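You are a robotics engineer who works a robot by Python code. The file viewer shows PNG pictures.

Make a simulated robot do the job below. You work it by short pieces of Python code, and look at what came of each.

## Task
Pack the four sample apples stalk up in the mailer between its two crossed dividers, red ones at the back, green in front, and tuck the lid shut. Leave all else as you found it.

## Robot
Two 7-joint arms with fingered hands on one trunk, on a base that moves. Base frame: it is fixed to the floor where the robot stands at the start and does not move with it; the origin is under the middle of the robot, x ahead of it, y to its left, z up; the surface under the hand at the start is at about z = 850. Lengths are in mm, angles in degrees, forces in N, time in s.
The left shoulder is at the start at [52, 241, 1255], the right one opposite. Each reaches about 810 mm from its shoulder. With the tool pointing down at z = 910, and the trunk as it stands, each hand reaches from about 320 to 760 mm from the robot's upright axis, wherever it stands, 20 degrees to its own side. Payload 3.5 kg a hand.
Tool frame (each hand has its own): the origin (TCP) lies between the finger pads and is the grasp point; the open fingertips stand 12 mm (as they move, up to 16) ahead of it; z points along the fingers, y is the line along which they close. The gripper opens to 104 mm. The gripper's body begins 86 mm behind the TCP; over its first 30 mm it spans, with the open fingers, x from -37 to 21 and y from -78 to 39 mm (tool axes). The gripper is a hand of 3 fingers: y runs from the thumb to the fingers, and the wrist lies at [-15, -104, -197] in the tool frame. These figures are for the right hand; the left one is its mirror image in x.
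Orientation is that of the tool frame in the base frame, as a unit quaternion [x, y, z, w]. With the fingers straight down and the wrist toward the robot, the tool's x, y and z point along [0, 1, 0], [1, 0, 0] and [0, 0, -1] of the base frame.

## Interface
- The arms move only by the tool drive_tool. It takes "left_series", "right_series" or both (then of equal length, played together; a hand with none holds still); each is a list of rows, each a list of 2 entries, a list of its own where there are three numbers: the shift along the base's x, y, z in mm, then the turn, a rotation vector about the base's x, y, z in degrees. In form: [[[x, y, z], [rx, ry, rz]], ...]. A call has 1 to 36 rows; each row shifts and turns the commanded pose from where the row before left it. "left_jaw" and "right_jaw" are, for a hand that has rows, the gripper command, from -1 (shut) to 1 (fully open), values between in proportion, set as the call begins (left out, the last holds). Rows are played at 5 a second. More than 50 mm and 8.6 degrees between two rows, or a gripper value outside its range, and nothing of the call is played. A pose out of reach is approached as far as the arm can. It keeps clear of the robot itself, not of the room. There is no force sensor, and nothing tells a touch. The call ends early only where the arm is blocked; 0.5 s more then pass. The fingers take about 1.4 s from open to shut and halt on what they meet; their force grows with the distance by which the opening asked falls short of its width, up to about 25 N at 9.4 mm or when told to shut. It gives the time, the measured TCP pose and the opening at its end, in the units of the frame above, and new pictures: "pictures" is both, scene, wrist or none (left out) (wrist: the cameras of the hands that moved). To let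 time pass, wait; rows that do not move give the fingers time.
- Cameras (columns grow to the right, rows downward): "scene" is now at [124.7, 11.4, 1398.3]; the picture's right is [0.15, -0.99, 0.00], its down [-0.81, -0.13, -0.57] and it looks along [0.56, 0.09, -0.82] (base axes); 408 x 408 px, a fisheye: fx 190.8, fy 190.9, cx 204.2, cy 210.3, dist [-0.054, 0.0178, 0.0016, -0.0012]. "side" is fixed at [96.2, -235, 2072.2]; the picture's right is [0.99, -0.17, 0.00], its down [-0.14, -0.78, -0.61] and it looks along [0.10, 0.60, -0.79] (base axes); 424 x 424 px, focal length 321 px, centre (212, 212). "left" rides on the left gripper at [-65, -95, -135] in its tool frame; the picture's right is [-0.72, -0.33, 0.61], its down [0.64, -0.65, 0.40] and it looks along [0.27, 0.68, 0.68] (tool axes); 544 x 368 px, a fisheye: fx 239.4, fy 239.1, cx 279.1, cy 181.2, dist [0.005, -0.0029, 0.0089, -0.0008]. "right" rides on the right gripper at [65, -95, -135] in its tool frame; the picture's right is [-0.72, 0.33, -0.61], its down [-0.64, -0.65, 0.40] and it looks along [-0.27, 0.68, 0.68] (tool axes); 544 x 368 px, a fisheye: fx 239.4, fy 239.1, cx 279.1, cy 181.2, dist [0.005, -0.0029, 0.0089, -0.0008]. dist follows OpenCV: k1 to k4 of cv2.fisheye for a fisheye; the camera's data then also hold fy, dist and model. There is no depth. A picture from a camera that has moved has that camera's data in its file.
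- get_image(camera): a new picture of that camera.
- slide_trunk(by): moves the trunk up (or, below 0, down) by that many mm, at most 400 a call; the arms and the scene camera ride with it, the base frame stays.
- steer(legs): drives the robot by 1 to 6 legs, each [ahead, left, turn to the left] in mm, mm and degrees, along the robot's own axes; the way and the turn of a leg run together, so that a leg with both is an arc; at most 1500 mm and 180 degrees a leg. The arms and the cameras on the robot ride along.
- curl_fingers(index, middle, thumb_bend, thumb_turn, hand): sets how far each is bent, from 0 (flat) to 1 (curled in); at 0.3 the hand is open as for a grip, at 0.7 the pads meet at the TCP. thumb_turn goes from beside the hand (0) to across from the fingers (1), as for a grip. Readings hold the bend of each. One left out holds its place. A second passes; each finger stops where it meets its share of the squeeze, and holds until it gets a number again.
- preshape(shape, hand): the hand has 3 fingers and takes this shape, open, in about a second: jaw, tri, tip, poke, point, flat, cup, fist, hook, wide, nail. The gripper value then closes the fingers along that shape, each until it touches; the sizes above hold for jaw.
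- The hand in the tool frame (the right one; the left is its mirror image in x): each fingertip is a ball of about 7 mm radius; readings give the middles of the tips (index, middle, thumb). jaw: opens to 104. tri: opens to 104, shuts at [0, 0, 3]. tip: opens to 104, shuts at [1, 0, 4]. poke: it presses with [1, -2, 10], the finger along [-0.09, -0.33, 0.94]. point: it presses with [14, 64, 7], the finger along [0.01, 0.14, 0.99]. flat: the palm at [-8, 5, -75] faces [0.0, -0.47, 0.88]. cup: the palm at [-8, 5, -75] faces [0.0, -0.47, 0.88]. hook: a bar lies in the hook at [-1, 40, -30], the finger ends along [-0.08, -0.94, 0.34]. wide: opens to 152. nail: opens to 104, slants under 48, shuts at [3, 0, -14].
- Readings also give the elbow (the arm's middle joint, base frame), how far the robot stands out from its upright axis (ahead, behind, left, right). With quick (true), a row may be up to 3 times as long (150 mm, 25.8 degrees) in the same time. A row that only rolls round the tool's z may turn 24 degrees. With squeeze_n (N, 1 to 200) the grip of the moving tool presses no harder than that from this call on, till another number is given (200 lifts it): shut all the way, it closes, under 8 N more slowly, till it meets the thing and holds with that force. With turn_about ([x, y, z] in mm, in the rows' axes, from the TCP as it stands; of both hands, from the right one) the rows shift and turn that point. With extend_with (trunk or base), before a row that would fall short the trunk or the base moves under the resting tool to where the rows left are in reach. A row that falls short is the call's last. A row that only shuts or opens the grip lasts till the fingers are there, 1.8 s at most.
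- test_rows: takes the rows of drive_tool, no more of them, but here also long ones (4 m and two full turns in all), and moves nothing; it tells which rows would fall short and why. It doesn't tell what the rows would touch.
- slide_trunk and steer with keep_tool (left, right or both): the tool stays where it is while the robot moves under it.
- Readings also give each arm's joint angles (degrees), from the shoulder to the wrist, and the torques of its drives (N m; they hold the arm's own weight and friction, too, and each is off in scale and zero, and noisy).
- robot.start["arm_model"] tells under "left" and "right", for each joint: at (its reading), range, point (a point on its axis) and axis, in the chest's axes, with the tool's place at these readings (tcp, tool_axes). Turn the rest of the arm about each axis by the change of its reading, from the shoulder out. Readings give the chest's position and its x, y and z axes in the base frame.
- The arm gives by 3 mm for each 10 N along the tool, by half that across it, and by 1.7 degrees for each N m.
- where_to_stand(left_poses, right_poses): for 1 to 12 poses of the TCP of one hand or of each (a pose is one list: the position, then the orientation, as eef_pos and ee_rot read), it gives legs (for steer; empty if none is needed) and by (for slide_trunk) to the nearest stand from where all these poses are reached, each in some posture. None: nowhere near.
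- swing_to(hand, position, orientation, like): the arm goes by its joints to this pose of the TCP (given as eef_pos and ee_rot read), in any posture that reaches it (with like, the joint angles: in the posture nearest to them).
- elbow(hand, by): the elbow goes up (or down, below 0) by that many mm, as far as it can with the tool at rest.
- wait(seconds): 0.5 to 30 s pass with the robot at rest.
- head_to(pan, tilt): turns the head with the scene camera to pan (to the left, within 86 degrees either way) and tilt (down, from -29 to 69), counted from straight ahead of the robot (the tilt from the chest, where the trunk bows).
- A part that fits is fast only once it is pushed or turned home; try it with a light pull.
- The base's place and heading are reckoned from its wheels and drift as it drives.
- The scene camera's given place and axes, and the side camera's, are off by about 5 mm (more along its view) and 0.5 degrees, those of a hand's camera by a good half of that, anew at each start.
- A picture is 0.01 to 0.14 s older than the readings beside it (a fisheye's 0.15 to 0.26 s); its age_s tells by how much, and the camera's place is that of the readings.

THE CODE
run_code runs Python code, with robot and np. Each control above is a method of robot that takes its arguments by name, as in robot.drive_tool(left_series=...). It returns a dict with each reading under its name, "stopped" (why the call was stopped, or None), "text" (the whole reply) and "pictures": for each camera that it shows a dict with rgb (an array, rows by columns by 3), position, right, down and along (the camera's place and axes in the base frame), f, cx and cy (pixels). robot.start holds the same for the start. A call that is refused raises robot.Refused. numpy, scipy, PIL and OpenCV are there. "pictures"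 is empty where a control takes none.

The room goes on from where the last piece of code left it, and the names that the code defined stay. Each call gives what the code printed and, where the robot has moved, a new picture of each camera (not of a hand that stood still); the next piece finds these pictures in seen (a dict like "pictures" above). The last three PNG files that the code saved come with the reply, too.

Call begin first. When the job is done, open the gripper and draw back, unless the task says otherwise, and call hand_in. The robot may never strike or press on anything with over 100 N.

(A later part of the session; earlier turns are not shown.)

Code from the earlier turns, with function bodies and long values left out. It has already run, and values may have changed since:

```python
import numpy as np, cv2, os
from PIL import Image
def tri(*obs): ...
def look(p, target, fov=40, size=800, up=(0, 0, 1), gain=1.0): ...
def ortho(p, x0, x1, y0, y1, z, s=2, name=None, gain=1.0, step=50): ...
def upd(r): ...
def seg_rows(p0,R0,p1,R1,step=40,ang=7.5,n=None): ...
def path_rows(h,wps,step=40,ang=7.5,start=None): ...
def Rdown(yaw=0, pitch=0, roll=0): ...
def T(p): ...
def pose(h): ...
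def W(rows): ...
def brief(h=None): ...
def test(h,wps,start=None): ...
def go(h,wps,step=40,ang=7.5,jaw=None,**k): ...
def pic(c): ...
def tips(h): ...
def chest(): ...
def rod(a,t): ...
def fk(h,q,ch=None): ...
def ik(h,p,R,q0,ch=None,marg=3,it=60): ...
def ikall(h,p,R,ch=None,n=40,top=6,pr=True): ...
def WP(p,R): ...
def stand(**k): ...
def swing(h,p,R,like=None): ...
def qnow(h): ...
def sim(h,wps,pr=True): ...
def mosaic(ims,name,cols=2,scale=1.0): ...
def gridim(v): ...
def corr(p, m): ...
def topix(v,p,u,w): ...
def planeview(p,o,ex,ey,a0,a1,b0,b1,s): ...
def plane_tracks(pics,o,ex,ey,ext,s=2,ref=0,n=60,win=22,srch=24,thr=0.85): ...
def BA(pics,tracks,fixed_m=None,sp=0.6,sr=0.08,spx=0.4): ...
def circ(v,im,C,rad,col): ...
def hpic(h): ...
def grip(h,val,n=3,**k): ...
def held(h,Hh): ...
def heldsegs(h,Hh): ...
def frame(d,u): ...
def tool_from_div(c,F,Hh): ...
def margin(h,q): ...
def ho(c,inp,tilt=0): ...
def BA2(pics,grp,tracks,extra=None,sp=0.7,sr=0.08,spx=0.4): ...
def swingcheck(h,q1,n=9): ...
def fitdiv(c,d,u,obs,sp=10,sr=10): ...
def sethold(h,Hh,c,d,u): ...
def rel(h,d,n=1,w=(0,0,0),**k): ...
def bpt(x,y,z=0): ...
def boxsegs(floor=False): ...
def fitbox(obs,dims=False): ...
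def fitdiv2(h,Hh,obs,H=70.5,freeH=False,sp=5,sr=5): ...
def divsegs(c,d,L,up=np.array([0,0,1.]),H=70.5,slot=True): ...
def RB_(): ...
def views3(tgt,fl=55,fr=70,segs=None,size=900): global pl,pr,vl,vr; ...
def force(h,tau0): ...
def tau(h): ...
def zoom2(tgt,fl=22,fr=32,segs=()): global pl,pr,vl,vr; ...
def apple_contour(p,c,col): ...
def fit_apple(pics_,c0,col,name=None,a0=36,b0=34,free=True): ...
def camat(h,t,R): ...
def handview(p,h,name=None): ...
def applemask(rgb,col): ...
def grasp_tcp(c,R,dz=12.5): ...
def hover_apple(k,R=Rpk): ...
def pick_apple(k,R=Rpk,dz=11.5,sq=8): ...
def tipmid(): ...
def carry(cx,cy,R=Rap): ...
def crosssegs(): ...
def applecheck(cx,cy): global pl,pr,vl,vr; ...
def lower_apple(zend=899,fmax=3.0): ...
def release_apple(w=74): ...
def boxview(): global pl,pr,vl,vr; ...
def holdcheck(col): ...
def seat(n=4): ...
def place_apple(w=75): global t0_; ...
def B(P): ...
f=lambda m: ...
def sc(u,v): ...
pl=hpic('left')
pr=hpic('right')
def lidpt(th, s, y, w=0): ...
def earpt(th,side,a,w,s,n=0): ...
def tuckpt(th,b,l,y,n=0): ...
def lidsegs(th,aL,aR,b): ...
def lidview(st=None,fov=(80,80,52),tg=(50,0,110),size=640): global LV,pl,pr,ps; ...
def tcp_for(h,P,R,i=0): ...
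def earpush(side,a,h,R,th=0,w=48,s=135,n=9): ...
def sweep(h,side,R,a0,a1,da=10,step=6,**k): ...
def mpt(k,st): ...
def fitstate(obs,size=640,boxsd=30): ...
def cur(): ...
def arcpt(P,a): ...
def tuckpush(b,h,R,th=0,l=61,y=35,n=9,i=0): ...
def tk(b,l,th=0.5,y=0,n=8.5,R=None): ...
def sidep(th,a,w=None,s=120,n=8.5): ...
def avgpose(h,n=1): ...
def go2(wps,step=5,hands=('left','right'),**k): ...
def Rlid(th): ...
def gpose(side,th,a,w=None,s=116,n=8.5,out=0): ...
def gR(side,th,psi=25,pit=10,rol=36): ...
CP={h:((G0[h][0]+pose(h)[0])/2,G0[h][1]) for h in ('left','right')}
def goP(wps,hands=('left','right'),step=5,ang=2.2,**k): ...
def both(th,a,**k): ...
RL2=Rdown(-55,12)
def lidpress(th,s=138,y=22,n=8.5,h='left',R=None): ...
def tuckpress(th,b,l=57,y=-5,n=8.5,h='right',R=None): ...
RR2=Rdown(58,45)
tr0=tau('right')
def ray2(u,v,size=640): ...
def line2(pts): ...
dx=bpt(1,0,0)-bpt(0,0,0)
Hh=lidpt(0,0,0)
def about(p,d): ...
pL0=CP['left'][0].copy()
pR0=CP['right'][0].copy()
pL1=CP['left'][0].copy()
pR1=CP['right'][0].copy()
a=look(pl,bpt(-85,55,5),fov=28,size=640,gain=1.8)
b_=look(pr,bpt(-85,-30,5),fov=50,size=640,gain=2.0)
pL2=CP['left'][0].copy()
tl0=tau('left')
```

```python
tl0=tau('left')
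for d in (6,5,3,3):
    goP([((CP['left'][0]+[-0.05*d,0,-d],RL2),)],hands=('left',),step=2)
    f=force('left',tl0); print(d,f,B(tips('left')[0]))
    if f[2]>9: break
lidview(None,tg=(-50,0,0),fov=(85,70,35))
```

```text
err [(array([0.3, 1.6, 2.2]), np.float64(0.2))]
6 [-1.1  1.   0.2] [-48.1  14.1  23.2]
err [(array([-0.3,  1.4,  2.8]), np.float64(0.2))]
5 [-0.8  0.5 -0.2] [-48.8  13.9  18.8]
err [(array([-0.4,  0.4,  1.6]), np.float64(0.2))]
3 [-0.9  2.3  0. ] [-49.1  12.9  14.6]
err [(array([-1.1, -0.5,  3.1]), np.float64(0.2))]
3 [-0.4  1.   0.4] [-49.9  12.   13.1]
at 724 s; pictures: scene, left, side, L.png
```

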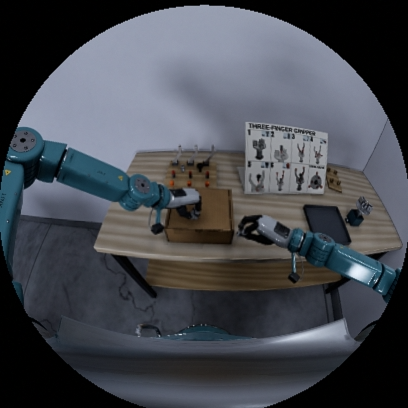

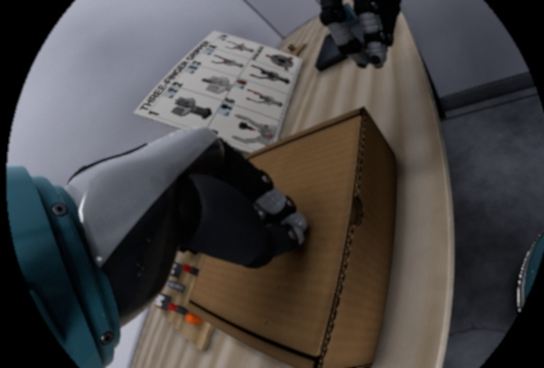

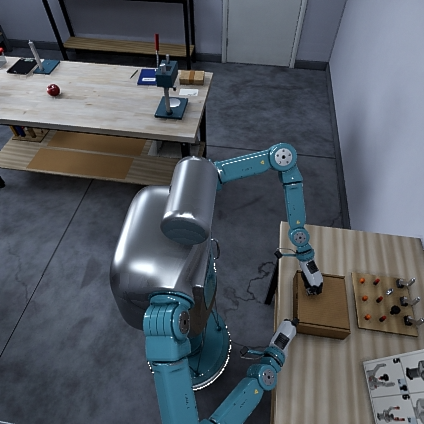

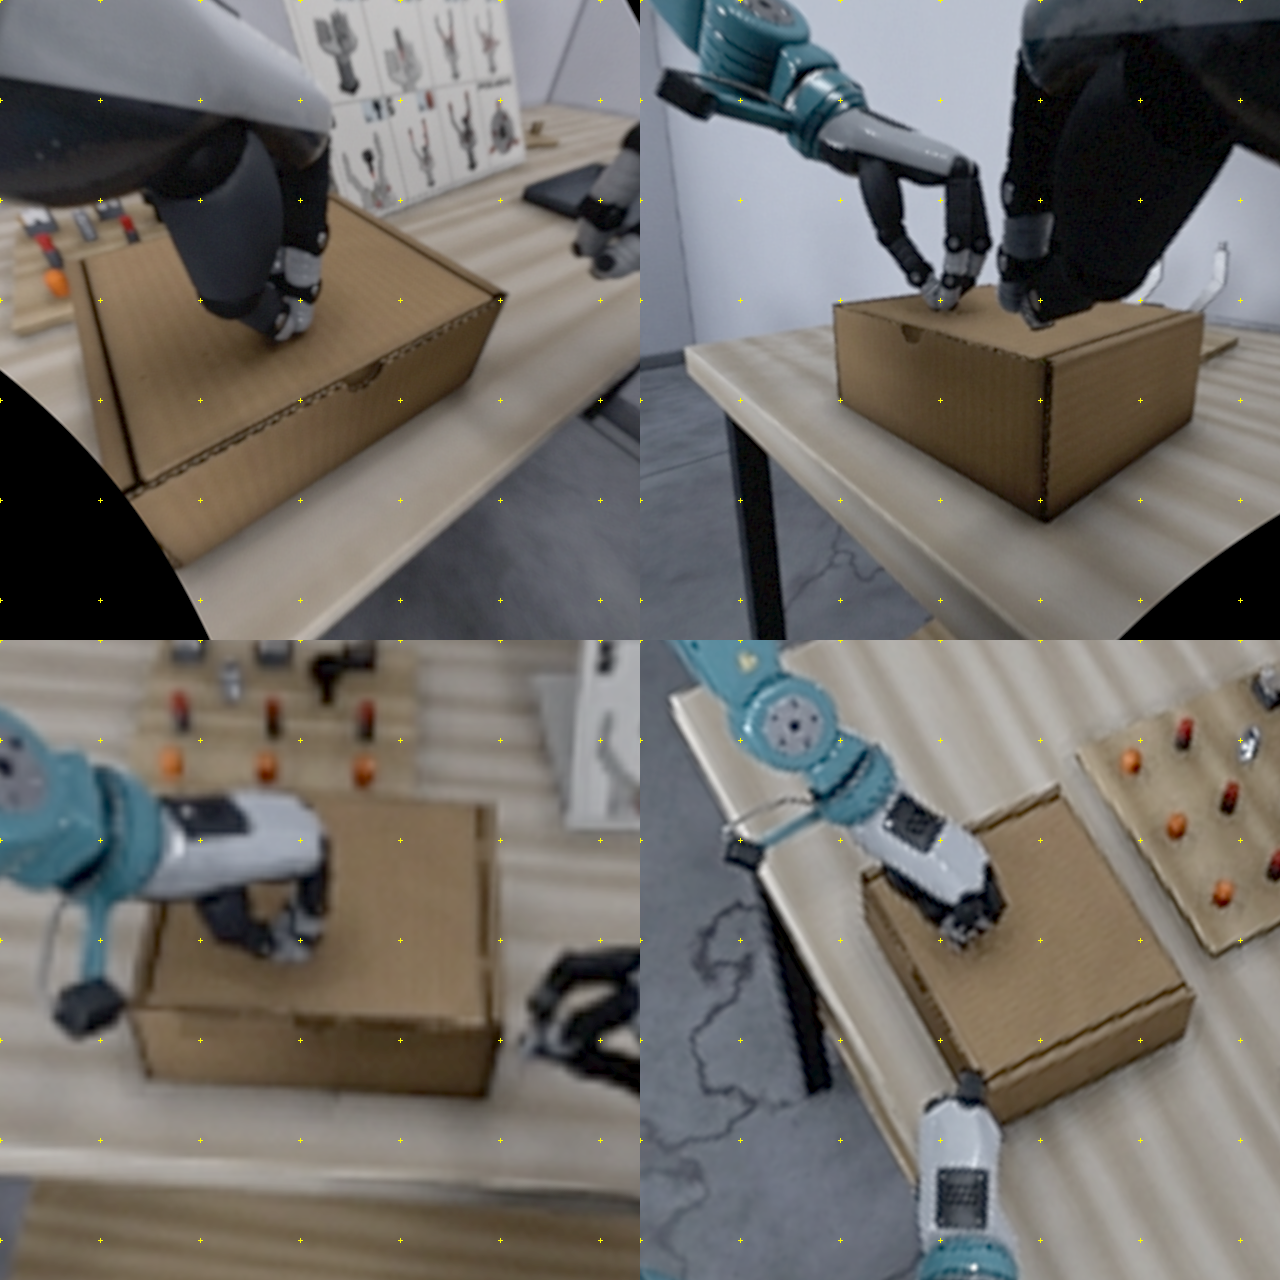

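```python
goP([((CP['left'][0]+[0,0,-2],RL2),)],hands=('left',),step=1)
print(force('left',tl0),B(tips('left')[0]))
upd(robot.wait(seconds=1.0))
goP([((CP['left'][0]+[0,0,12],RL2),)],hands=('left',),step=2)
goP([((CP['left'][0]+[0,20,60],RL2),)],hands=('left',),step=15)
upd(robot.wait(seconds=5.0))
lidview(None,tg=(-50,0,0),fov=(75,60,35))
```

```text
err [(array([-0.2,  0.8,  1. ]), np.float64(0.2))]
[-0.1  0.4 -0.3] [-49.   13.2   9. ]
err [(array([-1.1,  0.4,  1.3]), np.float64(0.2))]
err [(array([-0.9, -1.8,  2.5]), np.float64(0.2))]
at 737 s; pictures: scene, left, side, L.png
```

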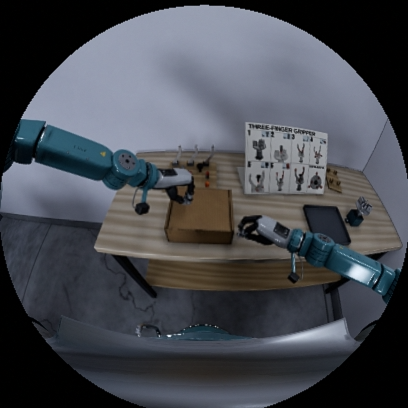

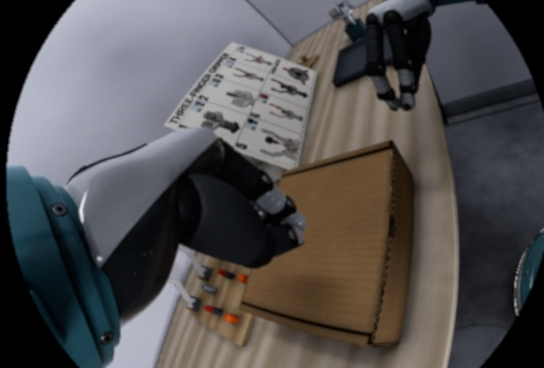

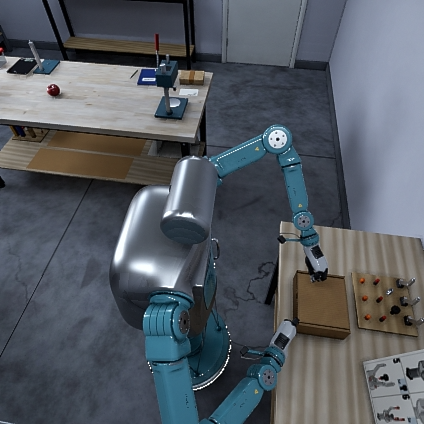

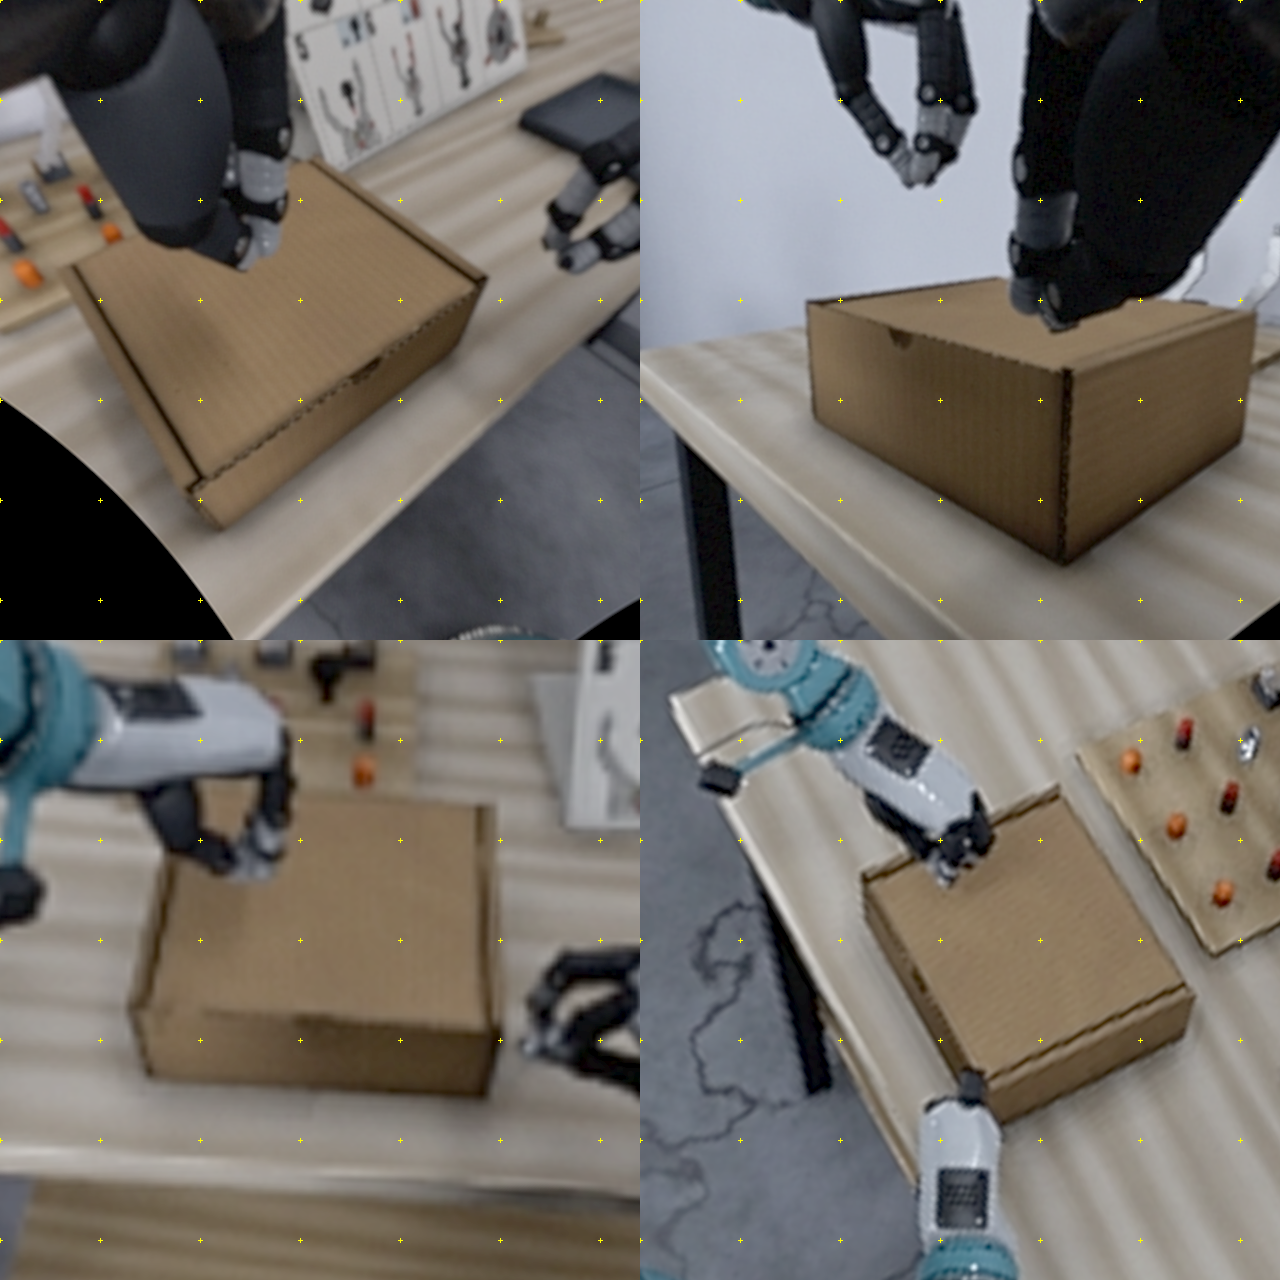

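```python
p,R=pose('right')
wr=[(p+[0,-30,50],R),(np.array([420,90,1100]),Rdown(35,35))]
t=test('right',wr)
if 'every row' in t['text']: go('right',wr,step=25,ang=6)
p,R=pose('left')
wl=[(p+[0,60,60],R),(np.array([440,560,1110]),Rdown(-35,25))]
t=test('left',wl); sim('left',wl)
if 'every row' in t['text']: go('left',wl,step=25,ang=6)
upd(robot.drive_tool(left_series=[[[0,0,0],[0,0,0]]]*4,right_series=[[[0,0,0],[0,0,0]]]*4,left_jaw=1,right_jaw=1,squeeze_n=200))
upd(robot.wait(seconds=25))
print(brief())
lidview(None,tg=(-20,0,-10),fov=(55,55,35))
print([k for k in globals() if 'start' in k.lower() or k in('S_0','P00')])
s0=robot.start['pictures']; print(s0.keys())
a=s0['side']['rgb']; b=pic('side')['rgb']
Image.fromarray(np.hstack([cv2.resize(a[200:,230:],None,fx=3,fy=3,interpolation=cv2.INTER_CUBIC),cv2.resize(b[200:,230:],None,fx=3,fy=3,interpolation=cv2.INTER_CUBIC)])).save('cmp.png')
```

```text
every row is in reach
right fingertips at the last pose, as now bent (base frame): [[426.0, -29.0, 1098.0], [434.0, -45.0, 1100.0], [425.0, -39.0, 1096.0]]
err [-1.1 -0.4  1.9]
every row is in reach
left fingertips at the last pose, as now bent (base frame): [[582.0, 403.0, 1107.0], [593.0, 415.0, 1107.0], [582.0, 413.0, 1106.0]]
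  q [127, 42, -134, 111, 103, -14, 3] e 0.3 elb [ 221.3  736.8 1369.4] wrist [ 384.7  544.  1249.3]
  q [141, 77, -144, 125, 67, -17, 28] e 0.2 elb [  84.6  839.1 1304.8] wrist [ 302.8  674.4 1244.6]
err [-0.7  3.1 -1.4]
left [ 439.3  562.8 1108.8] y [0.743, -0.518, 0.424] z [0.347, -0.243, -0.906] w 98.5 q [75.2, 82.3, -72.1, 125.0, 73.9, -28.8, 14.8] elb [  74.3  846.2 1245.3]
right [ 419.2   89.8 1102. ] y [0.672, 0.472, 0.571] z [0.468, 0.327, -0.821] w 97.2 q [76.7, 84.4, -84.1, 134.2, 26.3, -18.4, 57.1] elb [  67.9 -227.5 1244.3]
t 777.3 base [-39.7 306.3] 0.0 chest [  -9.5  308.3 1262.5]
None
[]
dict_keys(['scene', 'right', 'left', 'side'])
at 780 s; pictures: scene, right, left, side, L.png, cmp.png
```

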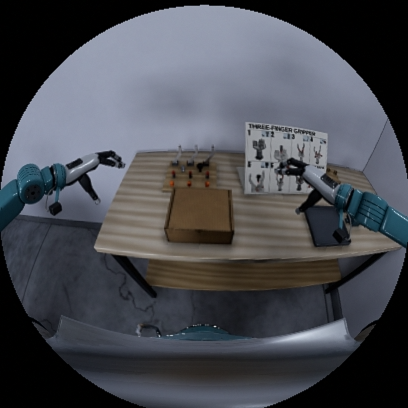

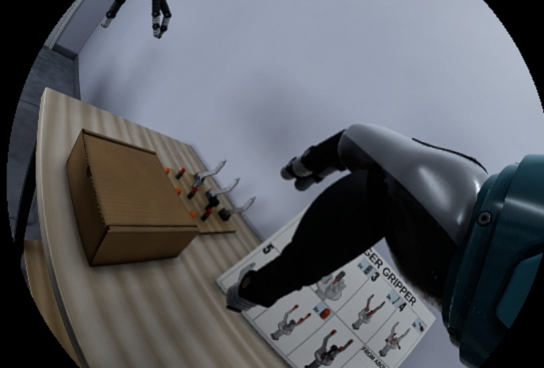

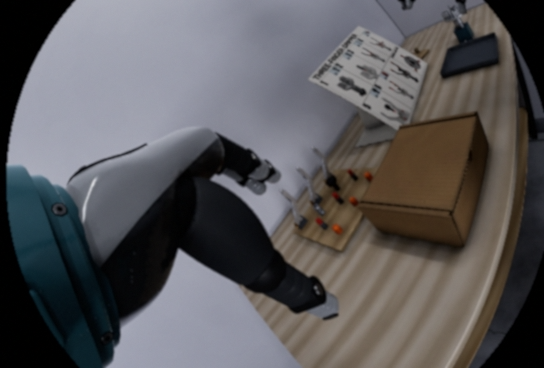

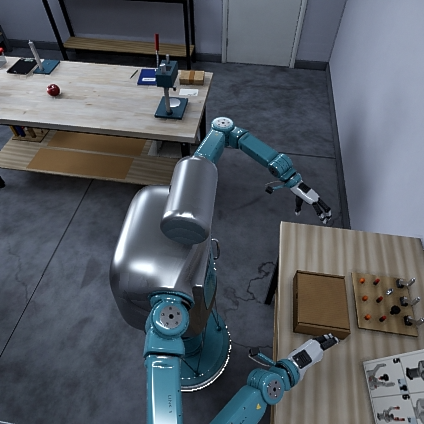

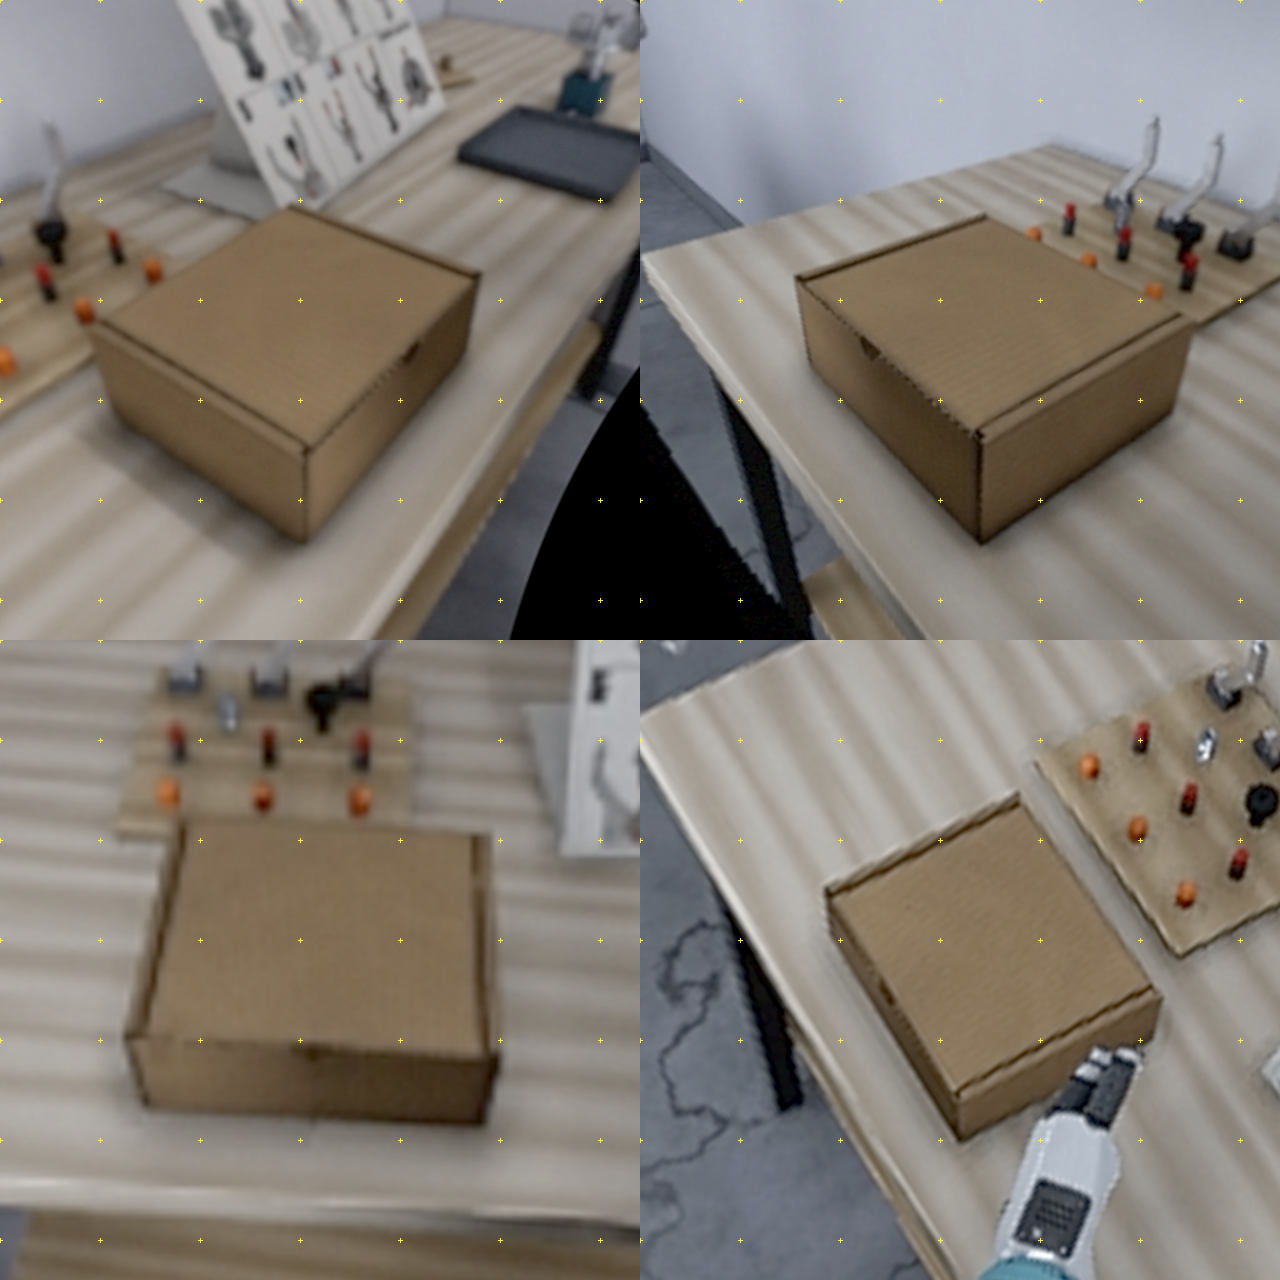

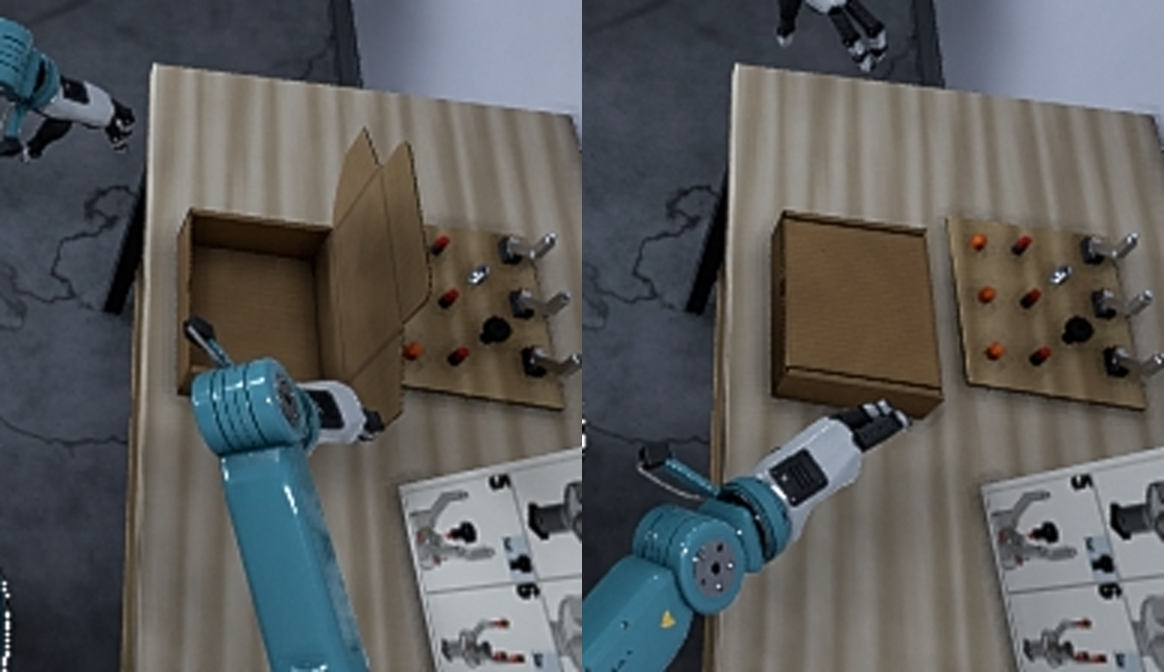

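Request:
hand_in()

```text
Handed in.
```

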